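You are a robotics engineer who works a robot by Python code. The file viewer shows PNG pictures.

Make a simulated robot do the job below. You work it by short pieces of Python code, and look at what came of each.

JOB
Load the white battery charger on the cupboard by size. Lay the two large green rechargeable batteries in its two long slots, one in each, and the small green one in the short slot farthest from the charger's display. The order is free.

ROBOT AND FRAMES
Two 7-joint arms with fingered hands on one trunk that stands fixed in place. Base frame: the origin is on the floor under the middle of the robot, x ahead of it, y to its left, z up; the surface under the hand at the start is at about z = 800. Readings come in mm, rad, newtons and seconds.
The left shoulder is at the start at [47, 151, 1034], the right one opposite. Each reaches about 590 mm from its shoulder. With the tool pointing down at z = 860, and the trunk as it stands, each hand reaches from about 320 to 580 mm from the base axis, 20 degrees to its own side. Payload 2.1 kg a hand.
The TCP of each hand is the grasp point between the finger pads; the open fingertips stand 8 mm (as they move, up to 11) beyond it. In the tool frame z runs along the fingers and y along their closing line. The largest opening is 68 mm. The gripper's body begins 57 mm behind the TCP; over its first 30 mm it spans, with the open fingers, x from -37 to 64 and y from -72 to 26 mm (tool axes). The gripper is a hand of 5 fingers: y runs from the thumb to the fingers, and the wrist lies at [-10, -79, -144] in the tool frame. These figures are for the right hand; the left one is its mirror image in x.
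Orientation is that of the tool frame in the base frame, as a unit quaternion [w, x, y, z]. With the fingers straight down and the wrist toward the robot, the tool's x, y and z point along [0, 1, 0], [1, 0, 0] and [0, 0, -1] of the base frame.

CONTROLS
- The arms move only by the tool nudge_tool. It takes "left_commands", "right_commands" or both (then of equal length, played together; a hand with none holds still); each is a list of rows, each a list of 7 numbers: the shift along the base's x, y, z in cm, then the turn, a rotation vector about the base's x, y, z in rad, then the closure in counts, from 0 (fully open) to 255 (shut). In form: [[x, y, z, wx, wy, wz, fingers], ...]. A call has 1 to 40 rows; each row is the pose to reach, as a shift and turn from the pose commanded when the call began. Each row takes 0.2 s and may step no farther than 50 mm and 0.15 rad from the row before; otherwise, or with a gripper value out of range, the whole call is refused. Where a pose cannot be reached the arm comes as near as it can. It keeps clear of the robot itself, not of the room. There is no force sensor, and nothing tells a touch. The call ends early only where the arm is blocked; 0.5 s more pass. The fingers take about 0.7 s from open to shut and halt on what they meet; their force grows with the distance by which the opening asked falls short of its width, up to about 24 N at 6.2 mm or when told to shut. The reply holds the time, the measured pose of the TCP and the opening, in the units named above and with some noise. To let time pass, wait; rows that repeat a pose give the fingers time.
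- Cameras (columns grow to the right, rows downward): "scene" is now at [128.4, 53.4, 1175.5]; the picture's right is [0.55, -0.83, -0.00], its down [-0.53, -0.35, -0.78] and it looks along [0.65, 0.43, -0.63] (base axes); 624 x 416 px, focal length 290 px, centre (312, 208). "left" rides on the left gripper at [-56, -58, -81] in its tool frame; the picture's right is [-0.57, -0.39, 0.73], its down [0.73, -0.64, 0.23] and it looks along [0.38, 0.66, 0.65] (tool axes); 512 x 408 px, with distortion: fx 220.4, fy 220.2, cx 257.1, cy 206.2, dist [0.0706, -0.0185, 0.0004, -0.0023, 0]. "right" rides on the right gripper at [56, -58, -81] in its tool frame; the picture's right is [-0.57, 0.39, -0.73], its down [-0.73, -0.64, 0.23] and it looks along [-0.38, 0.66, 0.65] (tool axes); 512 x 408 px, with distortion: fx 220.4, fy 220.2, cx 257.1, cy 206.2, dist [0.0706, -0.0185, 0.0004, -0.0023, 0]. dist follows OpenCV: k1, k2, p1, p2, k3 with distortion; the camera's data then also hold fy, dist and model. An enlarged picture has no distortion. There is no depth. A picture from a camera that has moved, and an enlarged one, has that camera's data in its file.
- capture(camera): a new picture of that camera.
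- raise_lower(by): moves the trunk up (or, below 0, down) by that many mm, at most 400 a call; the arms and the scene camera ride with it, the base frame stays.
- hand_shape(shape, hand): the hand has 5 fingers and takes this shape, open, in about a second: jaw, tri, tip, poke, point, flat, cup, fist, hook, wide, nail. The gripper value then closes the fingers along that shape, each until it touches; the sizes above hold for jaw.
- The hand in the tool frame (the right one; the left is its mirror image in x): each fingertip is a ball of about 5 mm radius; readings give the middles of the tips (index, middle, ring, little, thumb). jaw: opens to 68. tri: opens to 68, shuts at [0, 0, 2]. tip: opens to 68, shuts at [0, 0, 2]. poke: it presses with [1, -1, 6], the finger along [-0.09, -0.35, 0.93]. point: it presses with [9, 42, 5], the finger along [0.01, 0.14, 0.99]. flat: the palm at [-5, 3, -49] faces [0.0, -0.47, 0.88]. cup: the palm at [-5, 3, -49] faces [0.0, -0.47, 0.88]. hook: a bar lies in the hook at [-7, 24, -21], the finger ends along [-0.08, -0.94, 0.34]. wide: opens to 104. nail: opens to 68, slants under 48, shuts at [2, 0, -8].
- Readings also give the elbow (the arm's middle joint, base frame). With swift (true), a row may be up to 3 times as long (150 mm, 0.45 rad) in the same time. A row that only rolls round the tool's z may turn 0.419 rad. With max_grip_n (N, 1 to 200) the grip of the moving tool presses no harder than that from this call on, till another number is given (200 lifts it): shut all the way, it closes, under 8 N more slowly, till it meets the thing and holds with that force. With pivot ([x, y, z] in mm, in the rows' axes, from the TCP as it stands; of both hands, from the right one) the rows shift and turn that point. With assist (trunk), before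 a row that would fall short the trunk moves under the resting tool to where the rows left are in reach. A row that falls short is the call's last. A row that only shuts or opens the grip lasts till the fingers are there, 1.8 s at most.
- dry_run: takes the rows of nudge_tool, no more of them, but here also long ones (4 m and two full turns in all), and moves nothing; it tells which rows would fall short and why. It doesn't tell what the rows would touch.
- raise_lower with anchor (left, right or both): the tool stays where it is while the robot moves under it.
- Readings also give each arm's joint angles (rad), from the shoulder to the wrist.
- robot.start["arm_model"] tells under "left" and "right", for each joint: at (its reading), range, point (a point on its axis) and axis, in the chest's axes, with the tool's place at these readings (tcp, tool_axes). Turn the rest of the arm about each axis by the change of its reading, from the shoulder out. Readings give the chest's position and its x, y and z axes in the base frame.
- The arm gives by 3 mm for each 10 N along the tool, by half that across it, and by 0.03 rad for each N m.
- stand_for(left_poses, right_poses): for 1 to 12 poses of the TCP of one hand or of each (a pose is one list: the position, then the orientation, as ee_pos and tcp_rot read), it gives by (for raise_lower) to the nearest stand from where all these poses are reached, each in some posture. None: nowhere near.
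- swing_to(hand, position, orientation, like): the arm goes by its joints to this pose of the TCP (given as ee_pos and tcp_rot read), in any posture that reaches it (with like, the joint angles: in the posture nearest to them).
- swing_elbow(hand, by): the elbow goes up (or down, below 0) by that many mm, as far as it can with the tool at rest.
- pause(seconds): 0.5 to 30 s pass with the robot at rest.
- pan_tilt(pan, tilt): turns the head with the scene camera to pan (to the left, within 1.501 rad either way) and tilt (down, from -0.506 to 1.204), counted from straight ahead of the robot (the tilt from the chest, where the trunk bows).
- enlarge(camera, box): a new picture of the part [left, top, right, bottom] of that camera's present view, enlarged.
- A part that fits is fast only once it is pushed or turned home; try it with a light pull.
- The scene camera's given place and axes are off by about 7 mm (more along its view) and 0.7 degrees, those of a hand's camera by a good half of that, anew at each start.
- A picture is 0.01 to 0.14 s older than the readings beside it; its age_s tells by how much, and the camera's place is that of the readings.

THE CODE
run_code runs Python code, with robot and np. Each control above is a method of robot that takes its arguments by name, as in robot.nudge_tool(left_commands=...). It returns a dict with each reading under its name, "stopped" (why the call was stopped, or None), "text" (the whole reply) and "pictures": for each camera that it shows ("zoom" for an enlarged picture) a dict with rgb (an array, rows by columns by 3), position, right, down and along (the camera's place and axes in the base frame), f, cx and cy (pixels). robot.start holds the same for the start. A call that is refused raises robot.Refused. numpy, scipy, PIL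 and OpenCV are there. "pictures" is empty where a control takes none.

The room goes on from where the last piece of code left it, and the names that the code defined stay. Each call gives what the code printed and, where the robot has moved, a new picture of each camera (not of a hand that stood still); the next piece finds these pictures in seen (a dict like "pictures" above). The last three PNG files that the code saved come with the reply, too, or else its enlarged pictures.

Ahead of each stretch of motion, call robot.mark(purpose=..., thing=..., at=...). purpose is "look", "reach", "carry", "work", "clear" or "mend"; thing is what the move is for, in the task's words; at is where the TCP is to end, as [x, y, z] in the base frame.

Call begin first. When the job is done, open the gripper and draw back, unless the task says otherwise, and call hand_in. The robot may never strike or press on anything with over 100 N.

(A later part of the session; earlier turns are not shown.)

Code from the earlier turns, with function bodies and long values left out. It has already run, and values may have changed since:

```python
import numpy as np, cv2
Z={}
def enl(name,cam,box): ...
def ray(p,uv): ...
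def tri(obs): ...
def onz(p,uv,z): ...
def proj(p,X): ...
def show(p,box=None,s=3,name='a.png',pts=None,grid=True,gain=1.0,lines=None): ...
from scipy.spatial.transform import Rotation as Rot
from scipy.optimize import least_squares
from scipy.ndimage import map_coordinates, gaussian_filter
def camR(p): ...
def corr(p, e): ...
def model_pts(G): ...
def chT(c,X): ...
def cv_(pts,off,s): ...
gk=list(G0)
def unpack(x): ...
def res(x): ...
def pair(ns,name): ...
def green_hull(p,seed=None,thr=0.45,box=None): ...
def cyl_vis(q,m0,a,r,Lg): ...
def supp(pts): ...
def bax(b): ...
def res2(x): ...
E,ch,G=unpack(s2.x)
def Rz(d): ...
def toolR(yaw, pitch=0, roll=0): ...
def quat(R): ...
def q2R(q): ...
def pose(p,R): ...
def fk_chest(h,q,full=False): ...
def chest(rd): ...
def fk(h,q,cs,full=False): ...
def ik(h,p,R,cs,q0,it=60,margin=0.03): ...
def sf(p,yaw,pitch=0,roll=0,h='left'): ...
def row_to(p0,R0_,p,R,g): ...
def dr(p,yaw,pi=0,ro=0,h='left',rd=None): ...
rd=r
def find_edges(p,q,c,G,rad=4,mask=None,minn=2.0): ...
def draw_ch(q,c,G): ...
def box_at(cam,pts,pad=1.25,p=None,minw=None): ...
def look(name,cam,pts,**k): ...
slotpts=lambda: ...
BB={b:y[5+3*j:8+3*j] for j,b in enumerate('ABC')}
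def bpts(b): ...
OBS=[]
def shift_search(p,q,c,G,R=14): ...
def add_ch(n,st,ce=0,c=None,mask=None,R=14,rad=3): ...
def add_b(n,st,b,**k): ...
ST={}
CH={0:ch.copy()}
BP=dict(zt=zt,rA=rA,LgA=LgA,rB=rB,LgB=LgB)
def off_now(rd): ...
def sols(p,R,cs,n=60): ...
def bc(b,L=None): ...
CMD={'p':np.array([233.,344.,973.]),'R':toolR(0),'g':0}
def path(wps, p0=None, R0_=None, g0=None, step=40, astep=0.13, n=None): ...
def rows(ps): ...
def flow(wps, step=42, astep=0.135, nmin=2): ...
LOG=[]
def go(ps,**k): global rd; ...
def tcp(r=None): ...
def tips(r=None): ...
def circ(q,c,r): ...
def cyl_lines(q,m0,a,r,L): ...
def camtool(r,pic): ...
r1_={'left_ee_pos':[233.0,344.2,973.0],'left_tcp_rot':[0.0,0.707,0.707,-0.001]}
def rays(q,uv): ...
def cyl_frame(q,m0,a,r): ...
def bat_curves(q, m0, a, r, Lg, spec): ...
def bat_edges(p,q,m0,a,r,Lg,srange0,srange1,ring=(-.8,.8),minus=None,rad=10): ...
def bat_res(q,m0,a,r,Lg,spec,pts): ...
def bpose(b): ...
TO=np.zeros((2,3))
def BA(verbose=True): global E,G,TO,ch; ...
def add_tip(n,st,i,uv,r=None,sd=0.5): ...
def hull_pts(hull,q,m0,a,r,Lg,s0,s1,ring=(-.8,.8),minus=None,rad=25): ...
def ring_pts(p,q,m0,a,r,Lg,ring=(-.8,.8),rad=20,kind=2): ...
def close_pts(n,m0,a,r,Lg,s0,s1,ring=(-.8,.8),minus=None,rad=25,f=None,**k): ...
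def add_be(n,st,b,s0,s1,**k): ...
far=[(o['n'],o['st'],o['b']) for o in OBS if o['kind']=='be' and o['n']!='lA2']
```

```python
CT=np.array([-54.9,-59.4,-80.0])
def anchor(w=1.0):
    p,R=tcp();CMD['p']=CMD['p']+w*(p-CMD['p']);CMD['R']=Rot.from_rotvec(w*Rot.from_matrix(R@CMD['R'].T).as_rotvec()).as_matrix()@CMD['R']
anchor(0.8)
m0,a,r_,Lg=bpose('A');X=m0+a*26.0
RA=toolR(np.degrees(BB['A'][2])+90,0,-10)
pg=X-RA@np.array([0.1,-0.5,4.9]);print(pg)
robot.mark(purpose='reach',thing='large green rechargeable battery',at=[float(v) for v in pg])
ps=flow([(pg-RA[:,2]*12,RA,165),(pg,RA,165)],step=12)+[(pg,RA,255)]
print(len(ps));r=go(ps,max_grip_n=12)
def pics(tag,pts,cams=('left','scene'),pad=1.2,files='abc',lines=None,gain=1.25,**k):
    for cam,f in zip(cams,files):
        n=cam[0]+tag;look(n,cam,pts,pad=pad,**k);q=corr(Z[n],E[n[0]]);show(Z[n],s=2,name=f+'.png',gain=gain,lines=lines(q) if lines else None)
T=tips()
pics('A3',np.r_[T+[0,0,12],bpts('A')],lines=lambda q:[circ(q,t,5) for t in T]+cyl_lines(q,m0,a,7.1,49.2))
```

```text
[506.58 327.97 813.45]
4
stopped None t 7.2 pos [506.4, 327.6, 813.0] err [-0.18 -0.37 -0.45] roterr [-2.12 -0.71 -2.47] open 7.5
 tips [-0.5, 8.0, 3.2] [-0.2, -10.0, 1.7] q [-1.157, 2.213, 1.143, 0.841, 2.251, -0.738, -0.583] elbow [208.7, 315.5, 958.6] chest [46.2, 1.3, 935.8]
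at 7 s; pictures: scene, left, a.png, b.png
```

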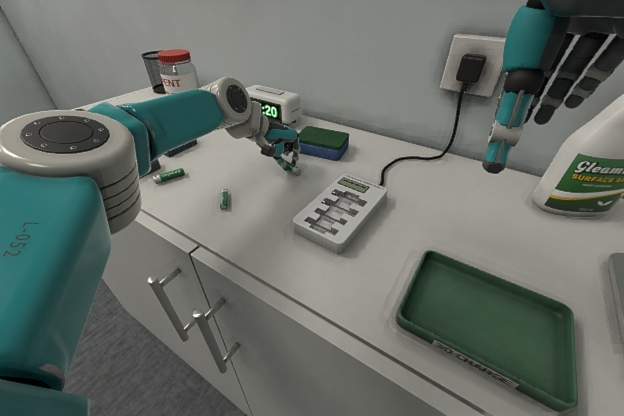

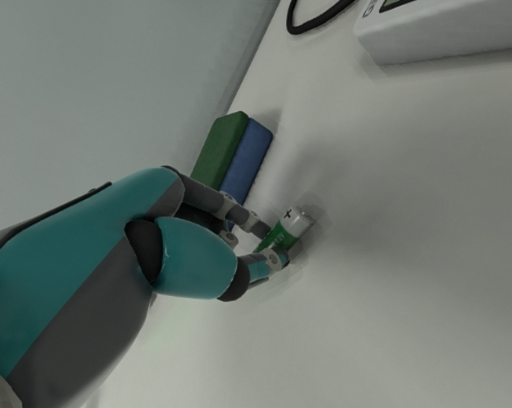

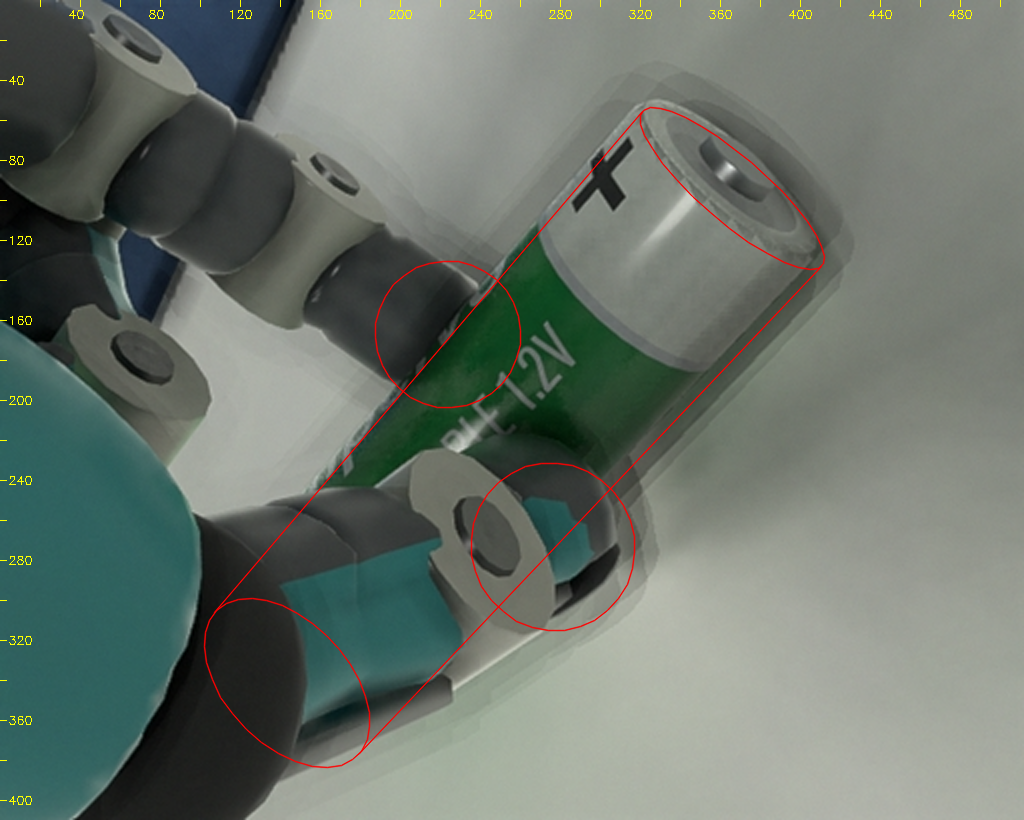

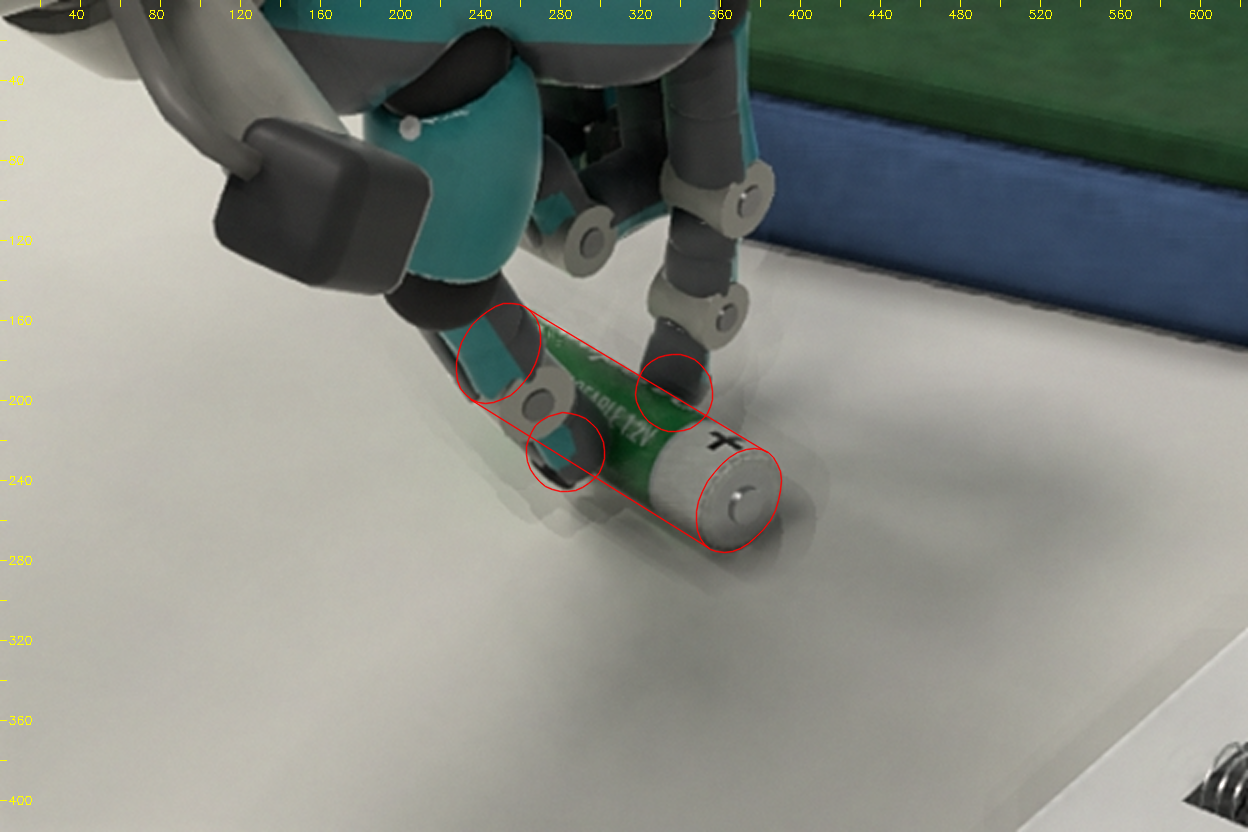

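```python
print(rd['text'][:420])
print(Z['lA3']['age_s'],Z['lA3']['position'],seen['left']['position'])
pics('A4',np.r_[T+[0,0,10],T-[0,0,6]],pad=1.6,gain=1.9,minw=48)
print(Z['lA4']['position'],Z['lA4']['f'],Z['sA4']['f'])
for n in ('lA4','sA4'): print(proj(corr(Z[n],E[n[0]]),T+TO@tcp()[1].T))
```

```text
time: 7.2
left_ee_pos: [506.4, 327.6, 813.0]
left_tcp_rot: [0.07, 0.788, 0.61, 0.053]
left_opening: 7.5
left_shape: tip
left_fingertips: [[-0.5, 8.0, 3.2], [5.5, -3.8, -33.3], [17.1, -4.0, -38.7], [23.6, -4.9, -43.1], [-0.2, -10.0, 1.7]]
left_joint angles: [-1.157, 2.213, 1.143, 0.841, 2.251, -0.738, -0.583]
left_elbow: [208.7, 315.5, 958.6]
right_ee_pos: [343.9, 44.1, 1009.8]
right_tcp_rot: [0.0, 0.708, 0.707, -0.00
0.101 [424.  292.4 883.1] [424.  292.4 883.1]
[424.  292.4 883.1] 1615.7 3660.0
[[234.34 129.32]
 [330.   298.75]]
[[357.45 197.44]
 [270.41 248.81]]
at 7 s; pictures: a.png, b.png
```

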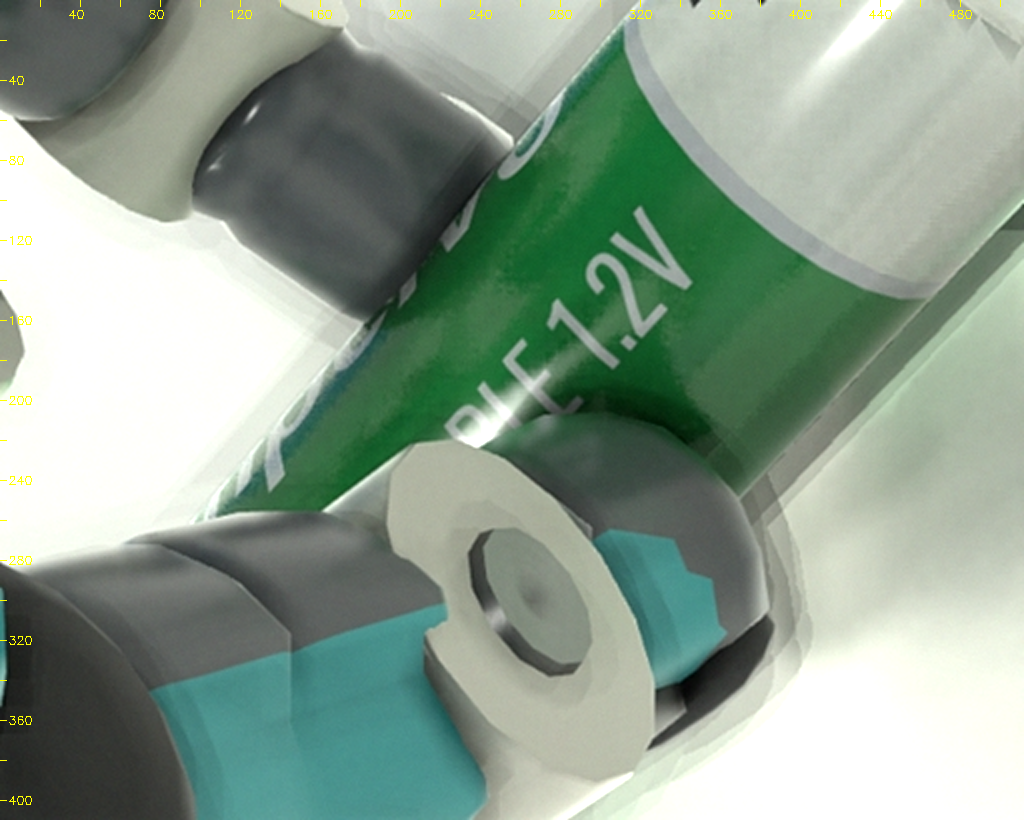

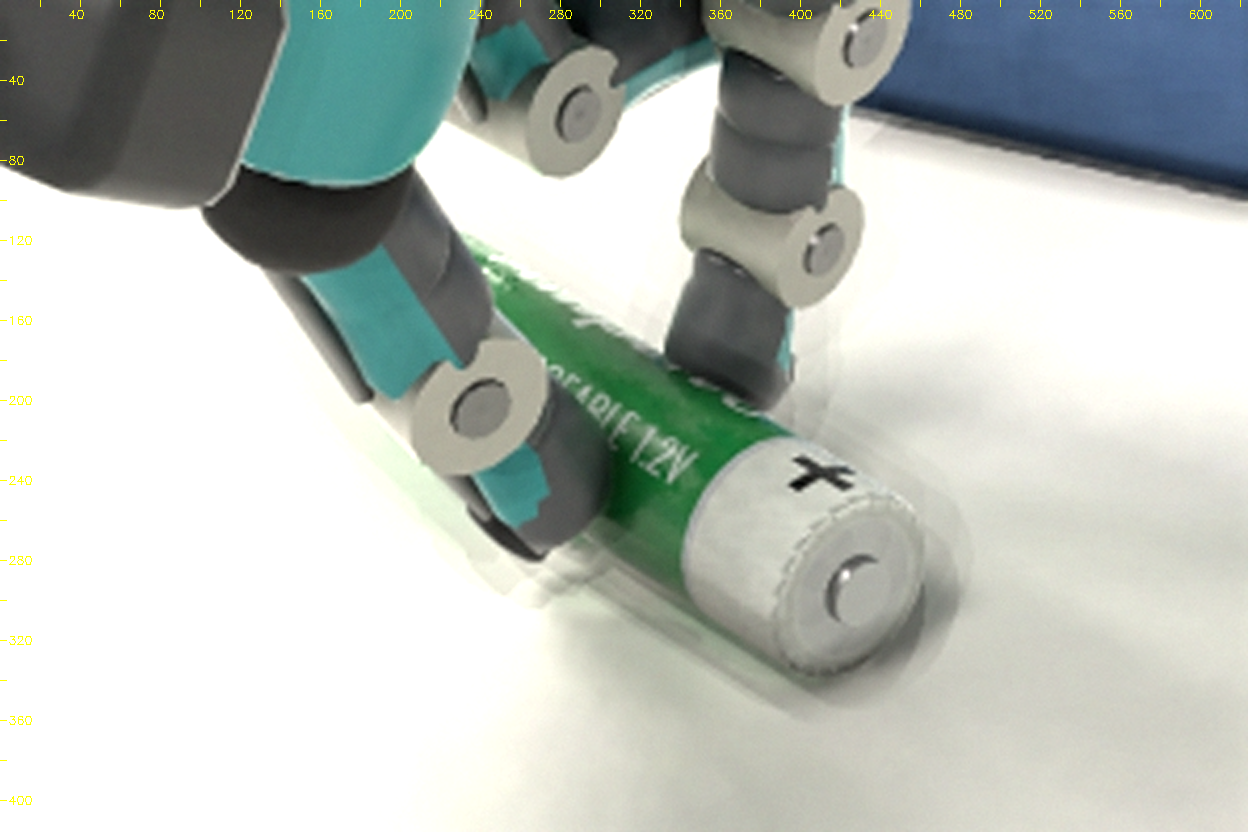

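```python
print(camtool(rd,Z['lA4']))
RC=np.array([[-566,733.2,377],[-386.3,-639.7,664.4],[728.3,230.5,645.3]]);U,_,Vt=np.linalg.svd(RC);RC=U@Vt
def tool_from_cam(pic):
    R=camR(pic)@RC.T;return pic['position']-R@CT,R
for n,r_,uvs in (('lT2',LOG[0],[(217,108),(340,317)]),('lA4',LOG[1],[None,(303,286)])):
    p,R=tool_from_cam(Z[n]);q=corr(Z[n],E['l']);print(n,p,r_['left_ee_pos'])
    for i,uv in zip((0,4),uvs):
        X=p+R@np.array(r_['left_fingertips'][i]);pr=proj(q,X)[0];d=(X-q['position'])@q['along']
        print(i,pr,None if uv is None else (np.array(uv)-pr)*d/q['f'],d)
def fit_bat(views,m0,a,r,Lg,fixr=True,verbose=True):
    # views: list of (q,spec,pts)
    e1=np.cross(a,[0,0,1.]);e1/=np.linalg.norm(e1);e2=np.cross(e1,a)
    def un(x):
        a2=a+x[3]*e1+x[4]*e2;a2/=np.linalg.norm(a2);return m0+a*25+x[:3]-a2*25,a2
    def f(x):
        m,a2=un(x);return np.concatenate([bat_res(q,m,a2,r,Lg,s,p) for q,s,p in views]+[x[:3]/10,x[3:]/0.3])
    s=least_squares(f,np.zeros(5),loss='soft_l1');sd=np.sqrt(np.diag(np.linalg.inv(s.jac.T@s.jac)))
    if verbose: print('fit rms',np.sqrt(np.mean(s.fun**2)).round(2),'d',s.x[:3],np.degrees(s.x[3:]),'sd',sd[:3],np.degrees(sd[3:]))
    return un(s.x)
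show(Z['lA3'],box=[130,30,450,300],s=4,name='a.png',gain=1.6)
show(Z['lA2'],box=[240,70,500,330],s=4,name='b.png',gain=1.3)
```

```text
(array([-54.87, -57.61, -81.32]), array([-566.91,  732.66,  376.59, -388.67, -640.95,  661.9 ,  726.33,  228.87,  648.13]))
lT2 [499.01 332.48 842.57] [499.5, 332.5, 842.9]
0 [214.16 100.46] [0.34 0.91] 126.74063507481382
4 [338.18 329.71] [ 0.18 -1.26] 103.968202387378
lA4 [507.62 327.26 814.29] [506.4, 327.6, 813.0]
0 [211.57  99.  ] None 121.07150365138291
4 [304.69 290.71] [-0.11 -0.32] 108.2691452864415
at 7 s; pictures: a.png, b.png
```

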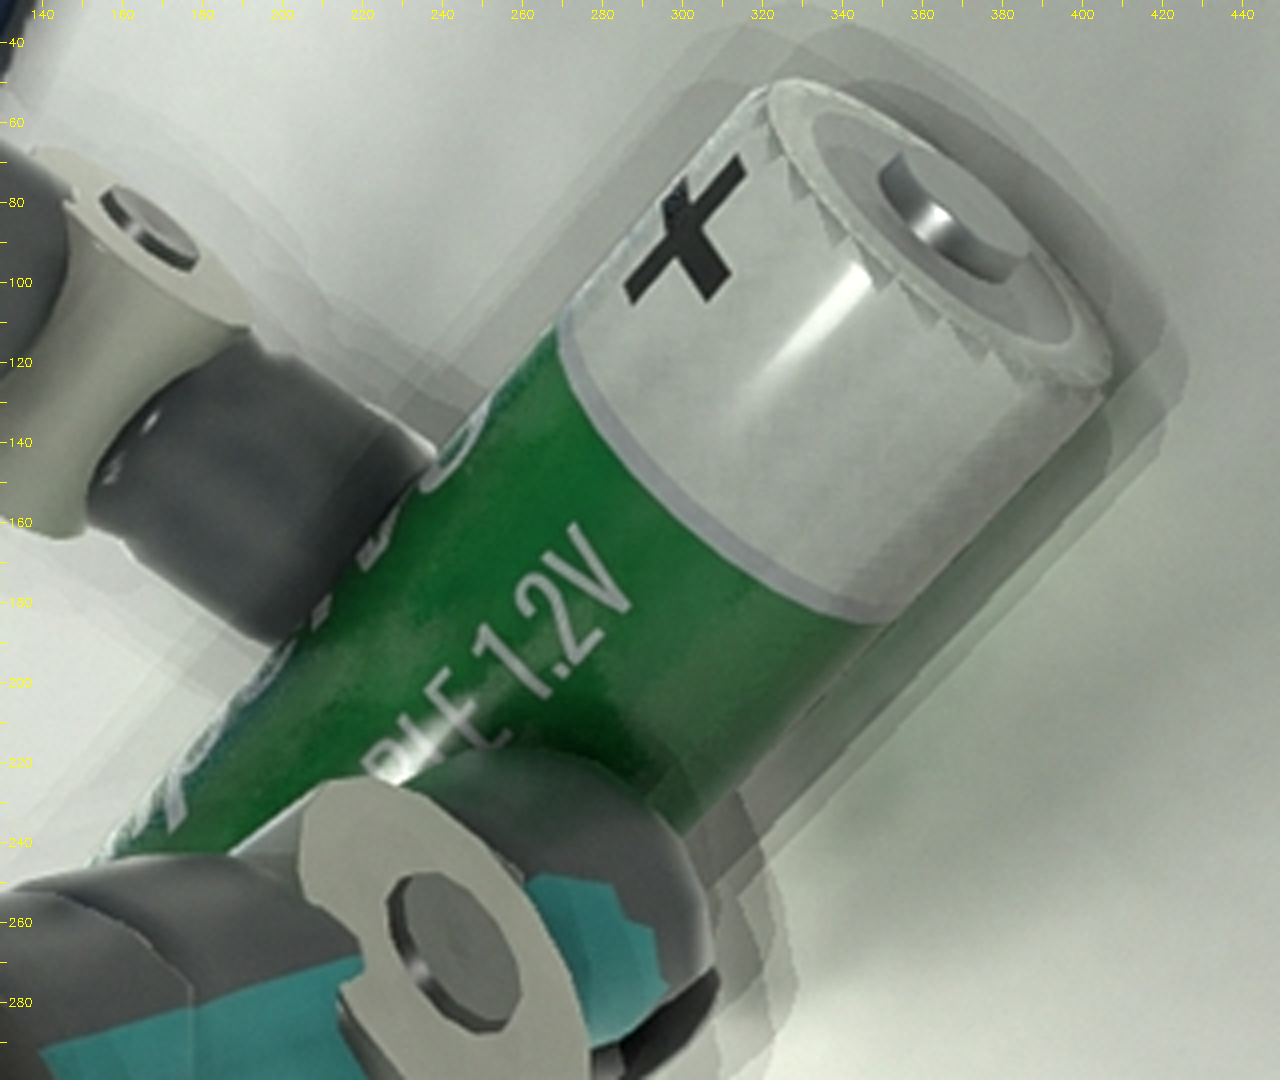

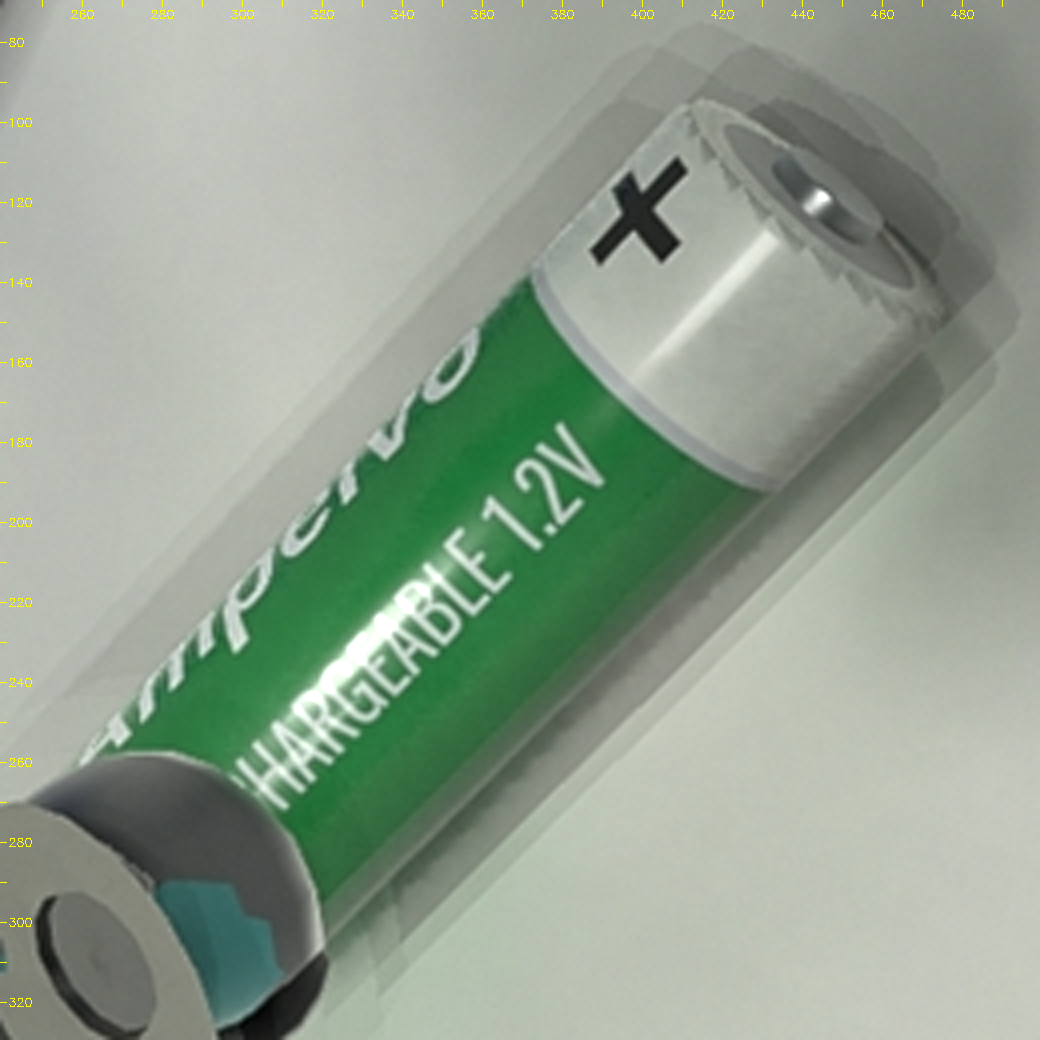

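```python
for L in LOG:
    print(L['pictures'].keys())
    if 'left' in L['pictures']: print(camtool(L,L['pictures']['left'])[0],L['pictures']['left']['position'])
c=robot.capture(camera='left');print(c.keys(),c['text'])
BPk=dict(r=7.1,Lg=BP['LgA'])
def sil(pts,k): return pts
# hand-picked true silhouette points in lA3 and auto ring
q=corr(Z['lA3'],E['l'])
up_=cv_({0:(757,92),1:(560,322),2:(470,418),3:(260,668),4:(110,845)},(130,30),4).values();lo_=cv_({0:(1105,398),1:(885,623),2:(690,828),3:(1000,505)},(130,30),4).values()
def sil_spec(q,m0,a,r,pts):
    sp=[]
    for p in pts:
        best=None
        for k in (0,1):
            S=np.stack([np.full(120,k),np.linspace(-5,55,120)],1);M,_=bat_curves(q,m0,a,r,30,S);d=np.linalg.norm(M-p,axis=1);j=d.argmin()
            if best is None or d[j]<best[0]: best=(d[j],S[j])
        sp.append(best[1])
    return np.array(sp),np.array(pts)
m0,a,r_,Lg=bpose('A')
s1,p1=sil_spec(q,m0,a,7.1,list(up_)+list(lo_));s2_,p2=ring_pts(Z['lA3'],q,m0,a,7.1,Lg,(-.7,.7))
view=(q,np.r_[s1,s2_],np.r_[p1,p2])
for rr in (7.0,7.1,7.25):
    m,a2=fit_bat([view],m0,a,rr,Lg);p,R=tool_from_cam(Z['lA3']);print(rr,m+a2*26,'tool',R.T@(m+a2*26-p),R.T@a2)
```

```text
dict_keys([])
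dict_keys([])
dict_keys(['stopped', 'text', 'taken', 'pictures']) taken
fit rms 0.31 d [ 1.15 -1.53 -0.48] [1.92 1.31] sd [0.62 0.42 0.59] [1.76 1.66]
7.0 [508.07 326.45 808.07] tool [-0.65 -0.43  6.24] [-1.   -0.03 -0.02]
fit rms 0.31 d [ 2.32 -1.25 -1.56] [1.91 1.3 ] sd [0.63 0.43 0.6 ] [1.76 1.66]
7.1 [509.25 326.74 806.99] tool [-0.08  0.43  7.48] [-1.   -0.03 -0.02]
fit rms 0.32 d [ 4.08 -0.81 -3.18] [1.9 1.3] sd [0.64 0.43 0.61] [1.76 1.66]
7.25 [511.01 327.18 805.37] tool [0.79 1.72 9.35] [-1.   -0.03 -0.02]
at 7 s; pictures: none, as the robot has not moved
```

```python
HB=dict(m=np.array([-0.6+26,-0.6,6.0]),a=np.array([-1.,0,0]))   # minus face centre and axis in the tool frame
def slot_u(i): return {1:G['u1'],2:0.0,3:G['u3'],4:G['u4']}[i]
def ins_pose(i,v,w,tilt,roll,du=0,dyaw=0,hb=None):
    hb=hb or HB;Rc=Rz(np.degrees(ch[3])+dyaw);t=np.radians(tilt)
    a_w=Rc@np.array([0,-np.cos(t),np.sin(t)])
    R=Rc@Rot.from_rotvec([-t,0,0]).as_matrix()@toolR(0,0,roll)
    a0=R@hb['a'];ax=np.cross(a0,a_w);R=Rot.from_rotvec(ax/max(1e-9,np.linalg.norm(ax))*np.arcsin(min(1,np.linalg.norm(ax)))).as_matrix()@R
    return chT(ch,[slot_u(i)+du,v,w])[0]-R@hb['m'],R
p1,R1=ins_pose(1,17.0,14,13,-10);print(p1,R1[:,2],R1@HB['a'])
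robot.mark(purpose='carry',thing='large green rechargeable battery',at=[float(v) for v in ins_pose(1,24,-2.7,0,-10)[0]])
p0=CMD['p'].copy()
r=go([(p0+[-1,0,4],RA,255),(p0+[-2.5,0,11],RA,255)])
```

```text
[464.53 183.02 849.47] [ 0.17 -0.23 -0.96] [-0.04 -0.97  0.22]
stopped None t 8.9 pos [502.1, 327.2, 825.1] err [-1.98 -0.77  0.65] roterr [-2.12 -0.71 -2.47] open 5.0
 tips [-2.4, 3.2, 1.8] [-0.5, -5.3, 0.5] q [-1.052, 2.192, 1.025, 0.915, 2.283, -0.724, -0.55] elbow [203.4, 313.4, 968.0] chest [46.4, 1.6, 936.2]
at 9 s; pictures: scene, left
```

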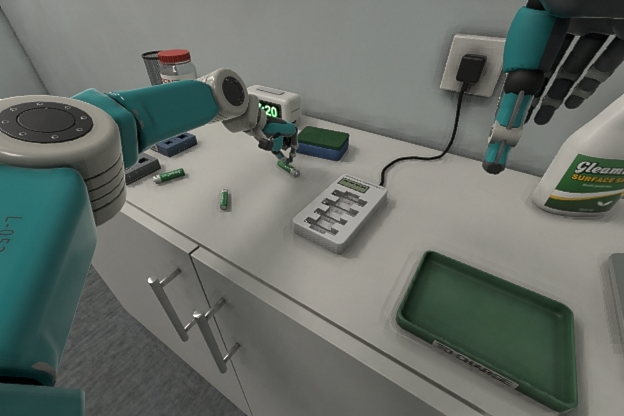

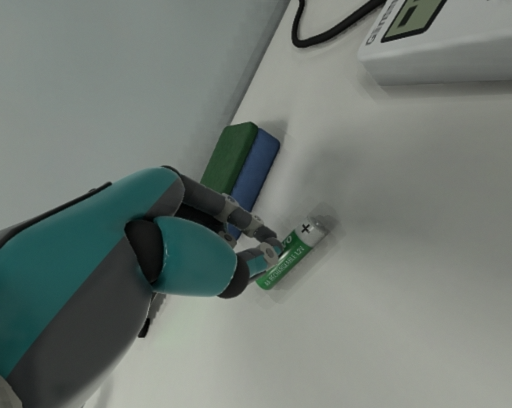

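```python
BB['A2']=BB['A'].copy()
def tipsc(pic,r=None):
    r=r or rd;p,R=tool_from_cam(pic);return np.array([p+R@np.array(r['left_fingertips'][i]) for i in (0,4)])
T=tipsc(seen['left']);print(tool_from_cam(seen['left'])[0],camtool(rd,seen['left']),T)
m0,a,r_,Lg=bpose('A')
pics('A5',np.r_[T+[0,0,12],bpts('A')],lines=lambda q:[circ(q,t,5) for t in T]+cyl_lines(q,m0,a,7.0,49.2),gain=1.4,pad=1.1)
print(rd['text'][:600])
```

```text
[503.57 325.93 825.34] (array([-55.69, -57.39, -80.17]), array([-566.08,  733.5 ,  376.21, -389.23, -640.13,  662.37,  726.67,  228.52,  647.87])) [[506.32 322.73 824.12]
 [498.48 326.73 823.94]]
time: 8.9
left_ee_pos: [502.1, 327.2, 825.1]
left_tcp_rot: [0.07, 0.788, 0.61, 0.053]
left_opening: 5.0
left_shape: tip
left_fingertips: [[-2.4, 3.2, 1.8], [5.5, -3.8, -33.3], [16.3, -5.5, -39.1], [23.6, -4.9, -43.1], [-0.5, -5.3, 0.5]]
left_joint angles: [-1.052, 2.192, 1.025, 0.915, 2.283, -0.724, -0.55]
left_elbow: [203.4, 313.4, 968.0]
right_ee_pos: [343.9, 44.3, 1009.8]
right_tcp_rot: [0.0, 0.708, 0.707, -0.002]
right_opening: 67.6
right_shape: jaw
right_fingertips: [[3.7, 38.6, 2.3], [-6.6, 38.6, 2.8], [-18.0, 38.3, 0.0], [-27.5, 36.9, -12.1], [-0.2, -39.2, 1.3]]
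right_joint angles: [2.4
at 9 s; pictures: a.png, b.png
```

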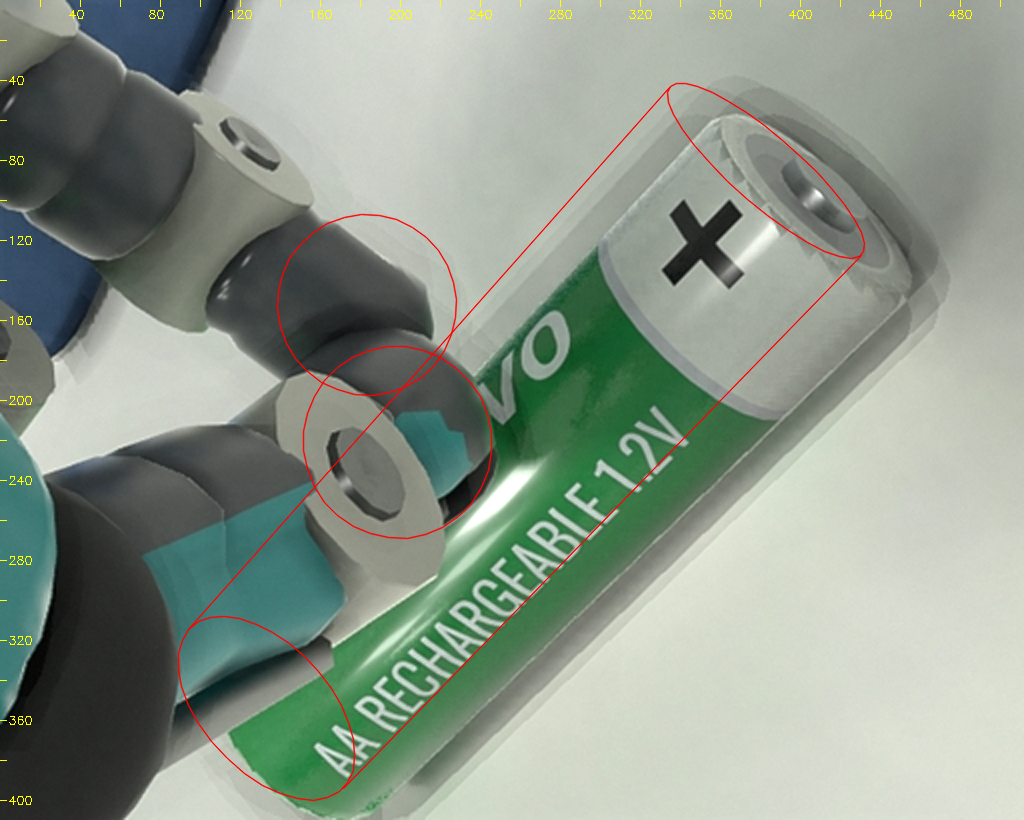

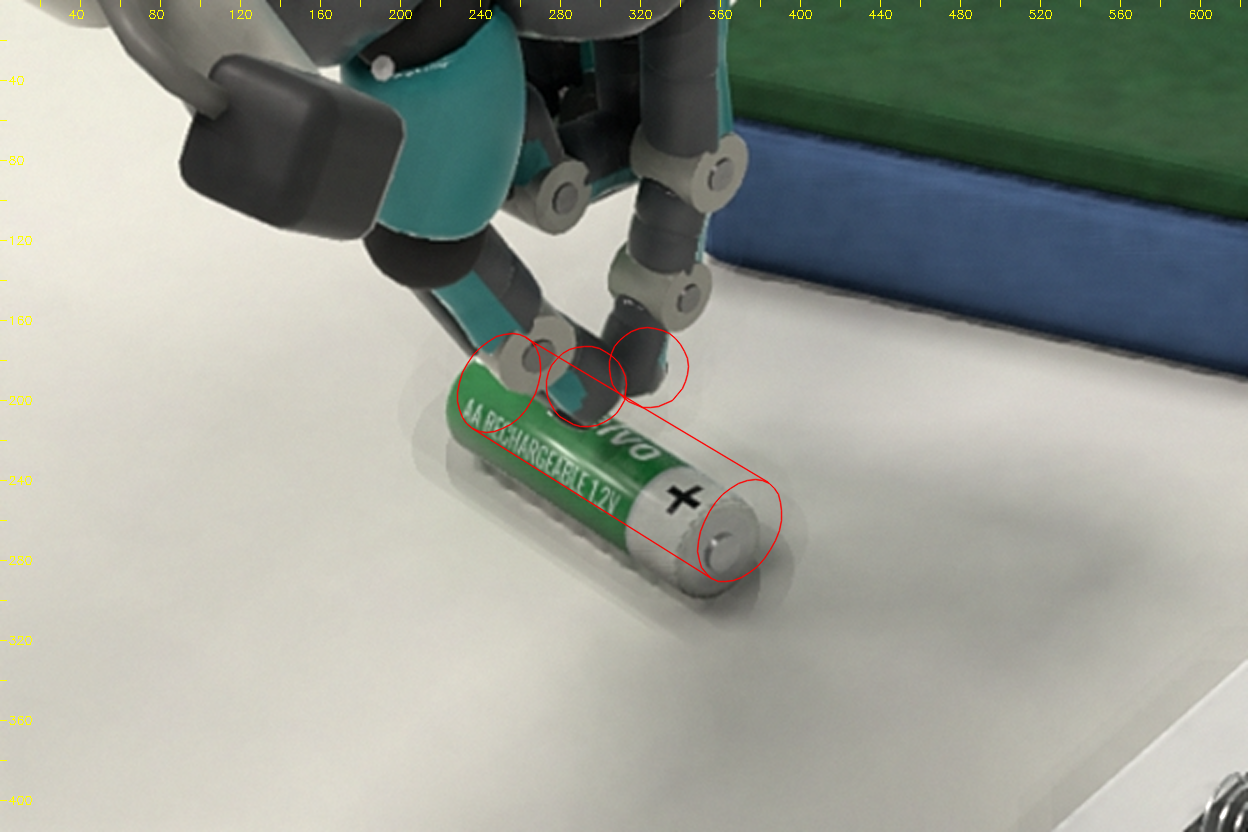

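```python
q=corr(Z['lch2'],E['l']+ST['l2']);F=np.array([onz(q,uv,ch[2]) for uv in ((271.5,115.5),(354,102.5),(297,97),(314.5,94))]);print(F)
look('lch4','left',np.r_[F,chT(ch,[[70,38,0],[40,38,0]])],pad=1.5)
q=corr(Z['lch4'],E['l']);p,R=tcp();q2=dict(q);q2['position']=q['position']+(p-tool_from_cam(Z['lch4'])[0])
print(proj(q,F),proj(q2,F))
show(Z['lch4'],s=2,name='a.png',pts=proj(q,F)-.5)
for L in [robot.start]+LOG: print(off_now(L),L['left_joint angles'])
```

```text
[[507.6  220.05 823.9 ]
 [490.8  220.51 823.9 ]
 [504.08 216.78 823.9 ]
 [500.38 216.92 823.9 ]]
[[148.3  172.85]
 [327.5  130.8 ]
 [203.79 127.74]
 [241.66 118.21]] [[141.34 161.11]
 [317.59 117.6 ]
 [196.08 115.99]
 [233.34 106.16]]
[ 4.15  1.72 -0.7 ] [-0.138, 1.492, 1.337, 1.868, 1.653, -1.995, 0.239]
[ 3.61  2.51 -3.07] [-1.052, 2.168, 1.14, 0.904, 2.169, -0.805, -0.504]
[ 2.09  1.83 -3.64] [-1.157, 2.213, 1.143, 0.841, 2.251, -0.738, -0.583]
[ 2.96  2.98 -3.62] [-1.052, 2.192, 1.025, 0.915, 2.283, -0.724, -0.55]
at 9 s; pictures: a.png
```

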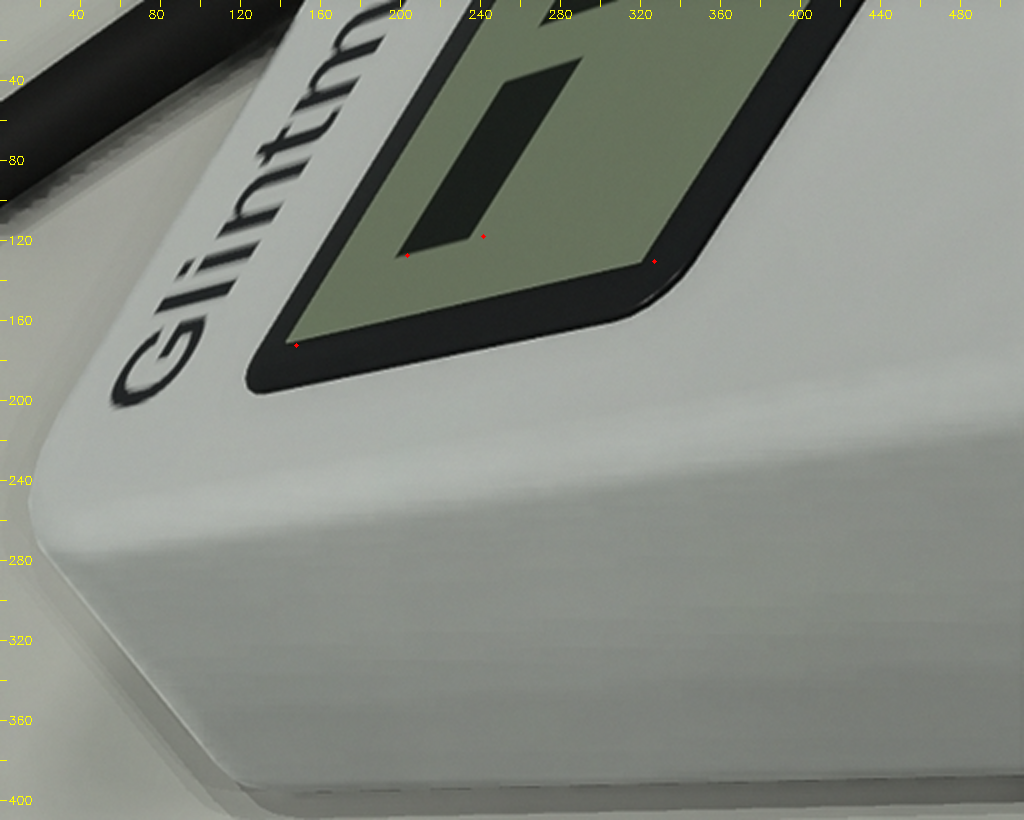

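```python
show(Z['lA5'],box=[100,30,490,410],s=3,name='a.png',gain=1.5)
show(Z['sA5'],box=[200,150,410,320],s=6,name='b.png',gain=1.5)
```

```text
at 9 s; pictures: a.png, b.png
```

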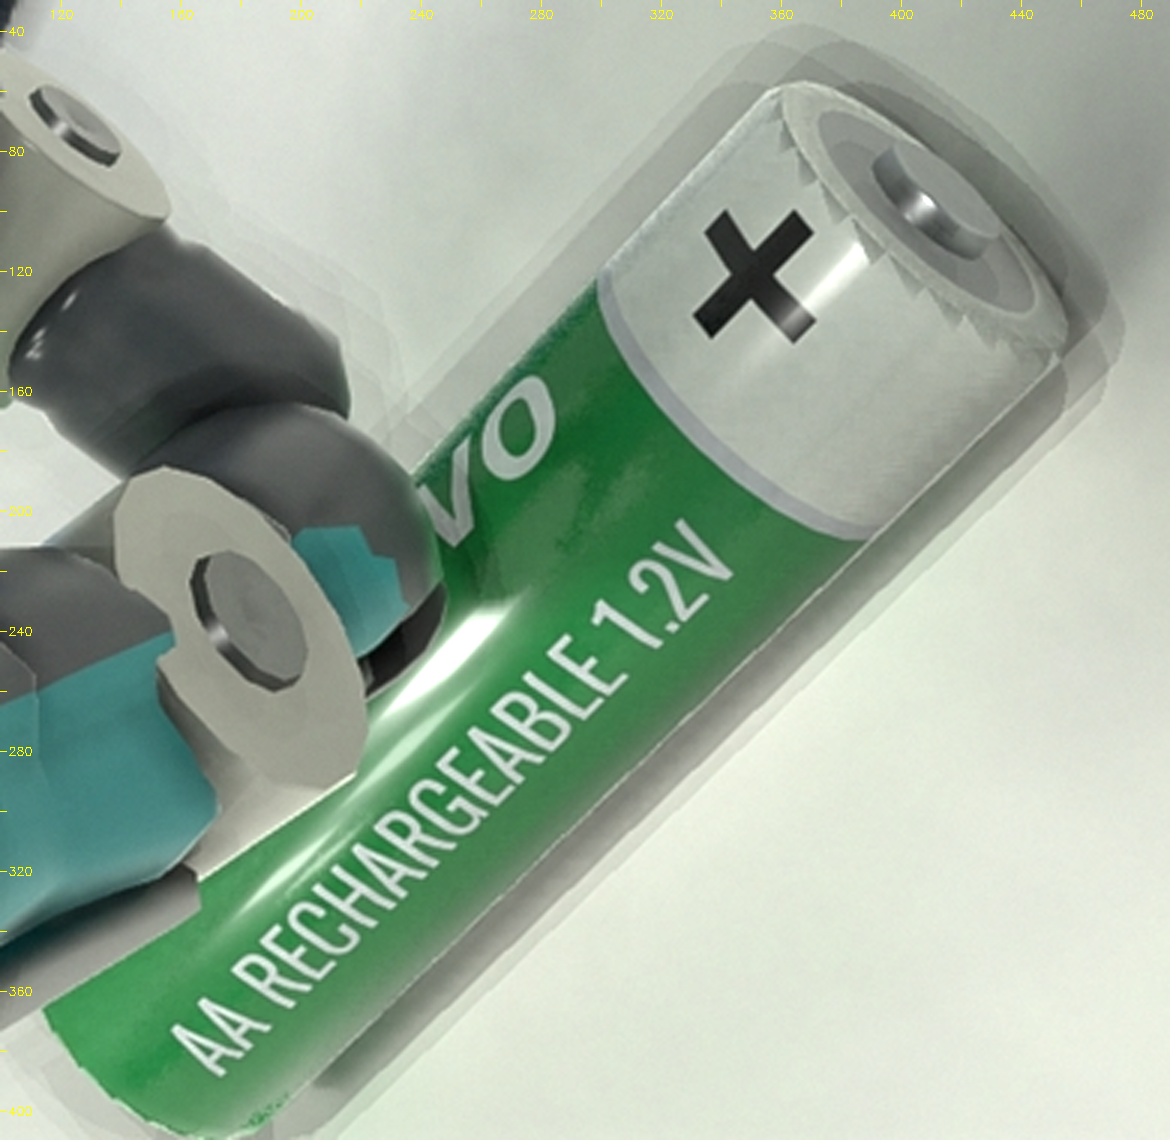

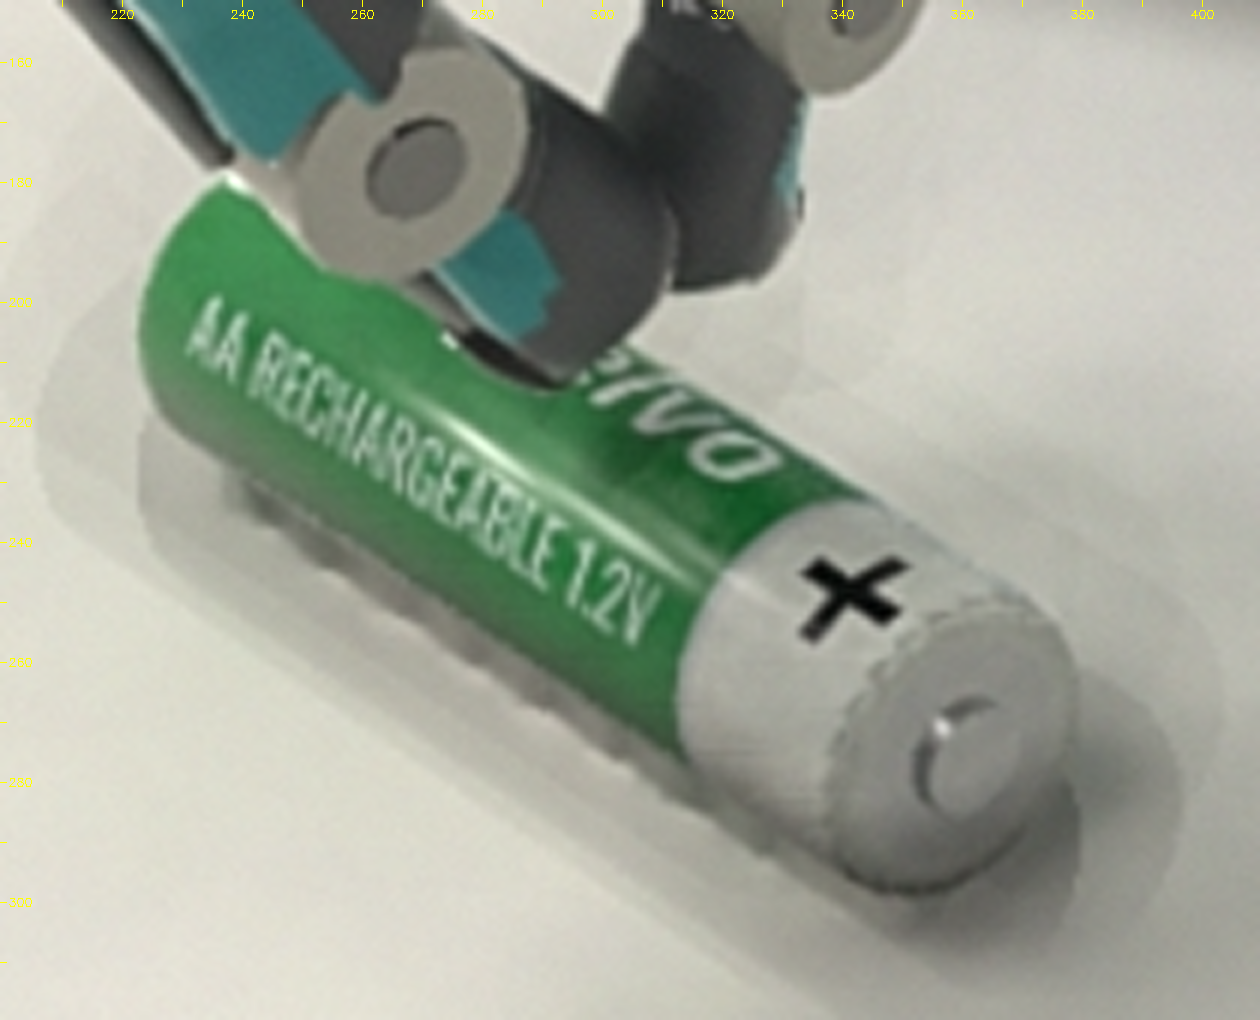

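```python
P3=lambda L:[(100+(x+.5)/3,30+(y+.5)/3) for x,y in L]
silp=P3([(768,92),(680,188),(597,279),(500,385),(416,478),(1056,362),(960,453),(872,540),(700,706),(560,840),(400,993),(310,1080)])
minp=P3([(44,1010),(70,1054),(110,1100),(150,1125)]);nub=P3([(945,193)])[0]
q=corr(Z['lA5'],E['l']);m0,a,r_,Lg=bpose('A');m0=m0+np.array([-5,1.3,0])
s1,p1=sil_spec(q,m0,a,7.0,silp);s2_,p2=ring_pts(Z['lA5'],q,m0,a,7.0,Lg,(-.7,.7))
def ring_dist(q,m0,a,r,s,pts):
    a,e1,e2,h=cyl_frame(q,m0,a,r);ph=np.linspace(-h,h,400);C_=proj(q,m0+a*s+r*(np.outer(np.cos(ph),e1)+np.outer(np.sin(ph),e2)));out=[]
    for p in pts:
        j=min(398,np.linalg.norm(C_-p,axis=1).argmin());t=C_[j+1]-C_[j];t/=np.linalg.norm(t);out.append(t[0]*(p-C_[j])[1]-t[1]*(p-C_[j])[0])
    return np.array(out)
for rr in (7.0,7.1,7.25):
    def f(x):
        m=x[:3];a=bax([0,0,x[3]])
        return np.r_[bat_res(q,m,a,rr,x[4],np.r_[s1,s2_],np.r_[p1,p2]),ring_dist(q,m,a,rr-0.1,0.35,np.array(minp)),proj(q,m+a*x[5])[0]-nub]
    s=least_squares(f,np.r_[m0,BB['A'][2],38.3,50.5]);x=s.x
    print(rr,x,np.degrees(x[3]),np.abs(s.fun).max(),'table',x[2]-rr,'scene nub',proj(corr(Z['sA5'],E['s']+ST['s2']),x[:3]+bax([0,0,x[3]])*x[5]))
print((200+975.5/6,150+765.5/6))
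```

```text
7.0 [511.39 353.12 807.04  -1.84  39.42  50.45] -105.61294933515171 1.5332778983548971 table 800.0403697777356 scene nub [[365.66 277.74]]
7.1 [512.73 353.97 805.78  -1.84  39.98  51.17] -105.61296421749319 1.5332791328544446 table 798.6771626646212 scene nub [[367.86 279.71]]
7.25 [514.73 355.25 803.88  -1.84  40.81  52.24] -105.61298544178753 1.5332807570410187 table 796.6323504263237 scene nub [[371.13 282.64]]
(362.58333333333337, 277.5833333333333)
at 9 s; pictures: none, as the robot has not moved
```

```python
mA=np.array([511.39,353.12,807.04]);aA=bax([0,0,np.radians(-105.3)]);X=mA+aA*25.0
RA=toolR(-15.3,0,-4)
pg=X-RA@np.array([0.0,-0.5,3.0]);print(pg)
CMD['p']=CMD['p']+np.array([0,-1.0,0.5])
robot.mark(purpose='mend',thing='large green rechargeable battery',at=[float(v) for v in pg])
ps=[(CMD['p']+[0,0.5,1],toolR(-14.8,0,-7),168),(pg+[0,0,10],RA,168),(pg+[0,0,3],RA,168),(pg,RA,168)]
print(robot.dry_run(left_commands=rows(ps))['text'])
r=go(ps,max_grip_n=6)
def now():
    pic=robot.capture(camera='left')['pictures']['left'];p,R=tool_from_cam(pic)
    print('cam tcp',p,'-CMD',p-CMD['p'],'rot',Rot.from_matrix(R@CMD['R'].T).as_rotvec()*1e3);return p,R
p,R=now();T=np.array([p+R@np.array(rd['left_fingertips'][i]) for i in (0,4)]);print(T,'bat in tool',R.T@(X-p))
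pics('A6',np.r_[T+[0,0,12],bpts('A')],lines=lambda q:[circ(q,t,5) for t in T]+cyl_lines(q,mA,aA,7.0,49.2),gain=1.4,pad=1.1)
```

```text
[505.07 328.93 810.07]
every row is in reach
left fingertips at the last pose, as now bent (base frame): [[506.0, 325.0, 808.0], [500.0, 334.0, 844.0], [501.0, 345.0, 848.0], [502.0, 353.0, 852.0], [498.0, 328.0, 808.0]]
stopped None t 10.2 pos [505.3, 327.5, 809.4] err [ 0.23 -1.43 -0.67] roterr [-0.57 -0.03 -1.17] open 23.8
 tips [-0.1, 16.2, 3.1] [0.0, -17.4, 1.8] q [-1.14, 2.306, 1.049, 0.707, 2.332, -0.853, -0.628] elbow [220.0, 297.2, 961.1] chest [46.6, 1.5, 936.2]
cam tcp [504.88 327.4  809.53] -CMD [-0.2  -1.53 -0.54] rot [-0.16  0.02 -4.33]
[[520.63 322.91 807.57]
 [488.28 332.02 806.52]] bat in tool [ 1.53 -0.68  2.45]
at 10 s; pictures: scene, left, a.png, b.png
```

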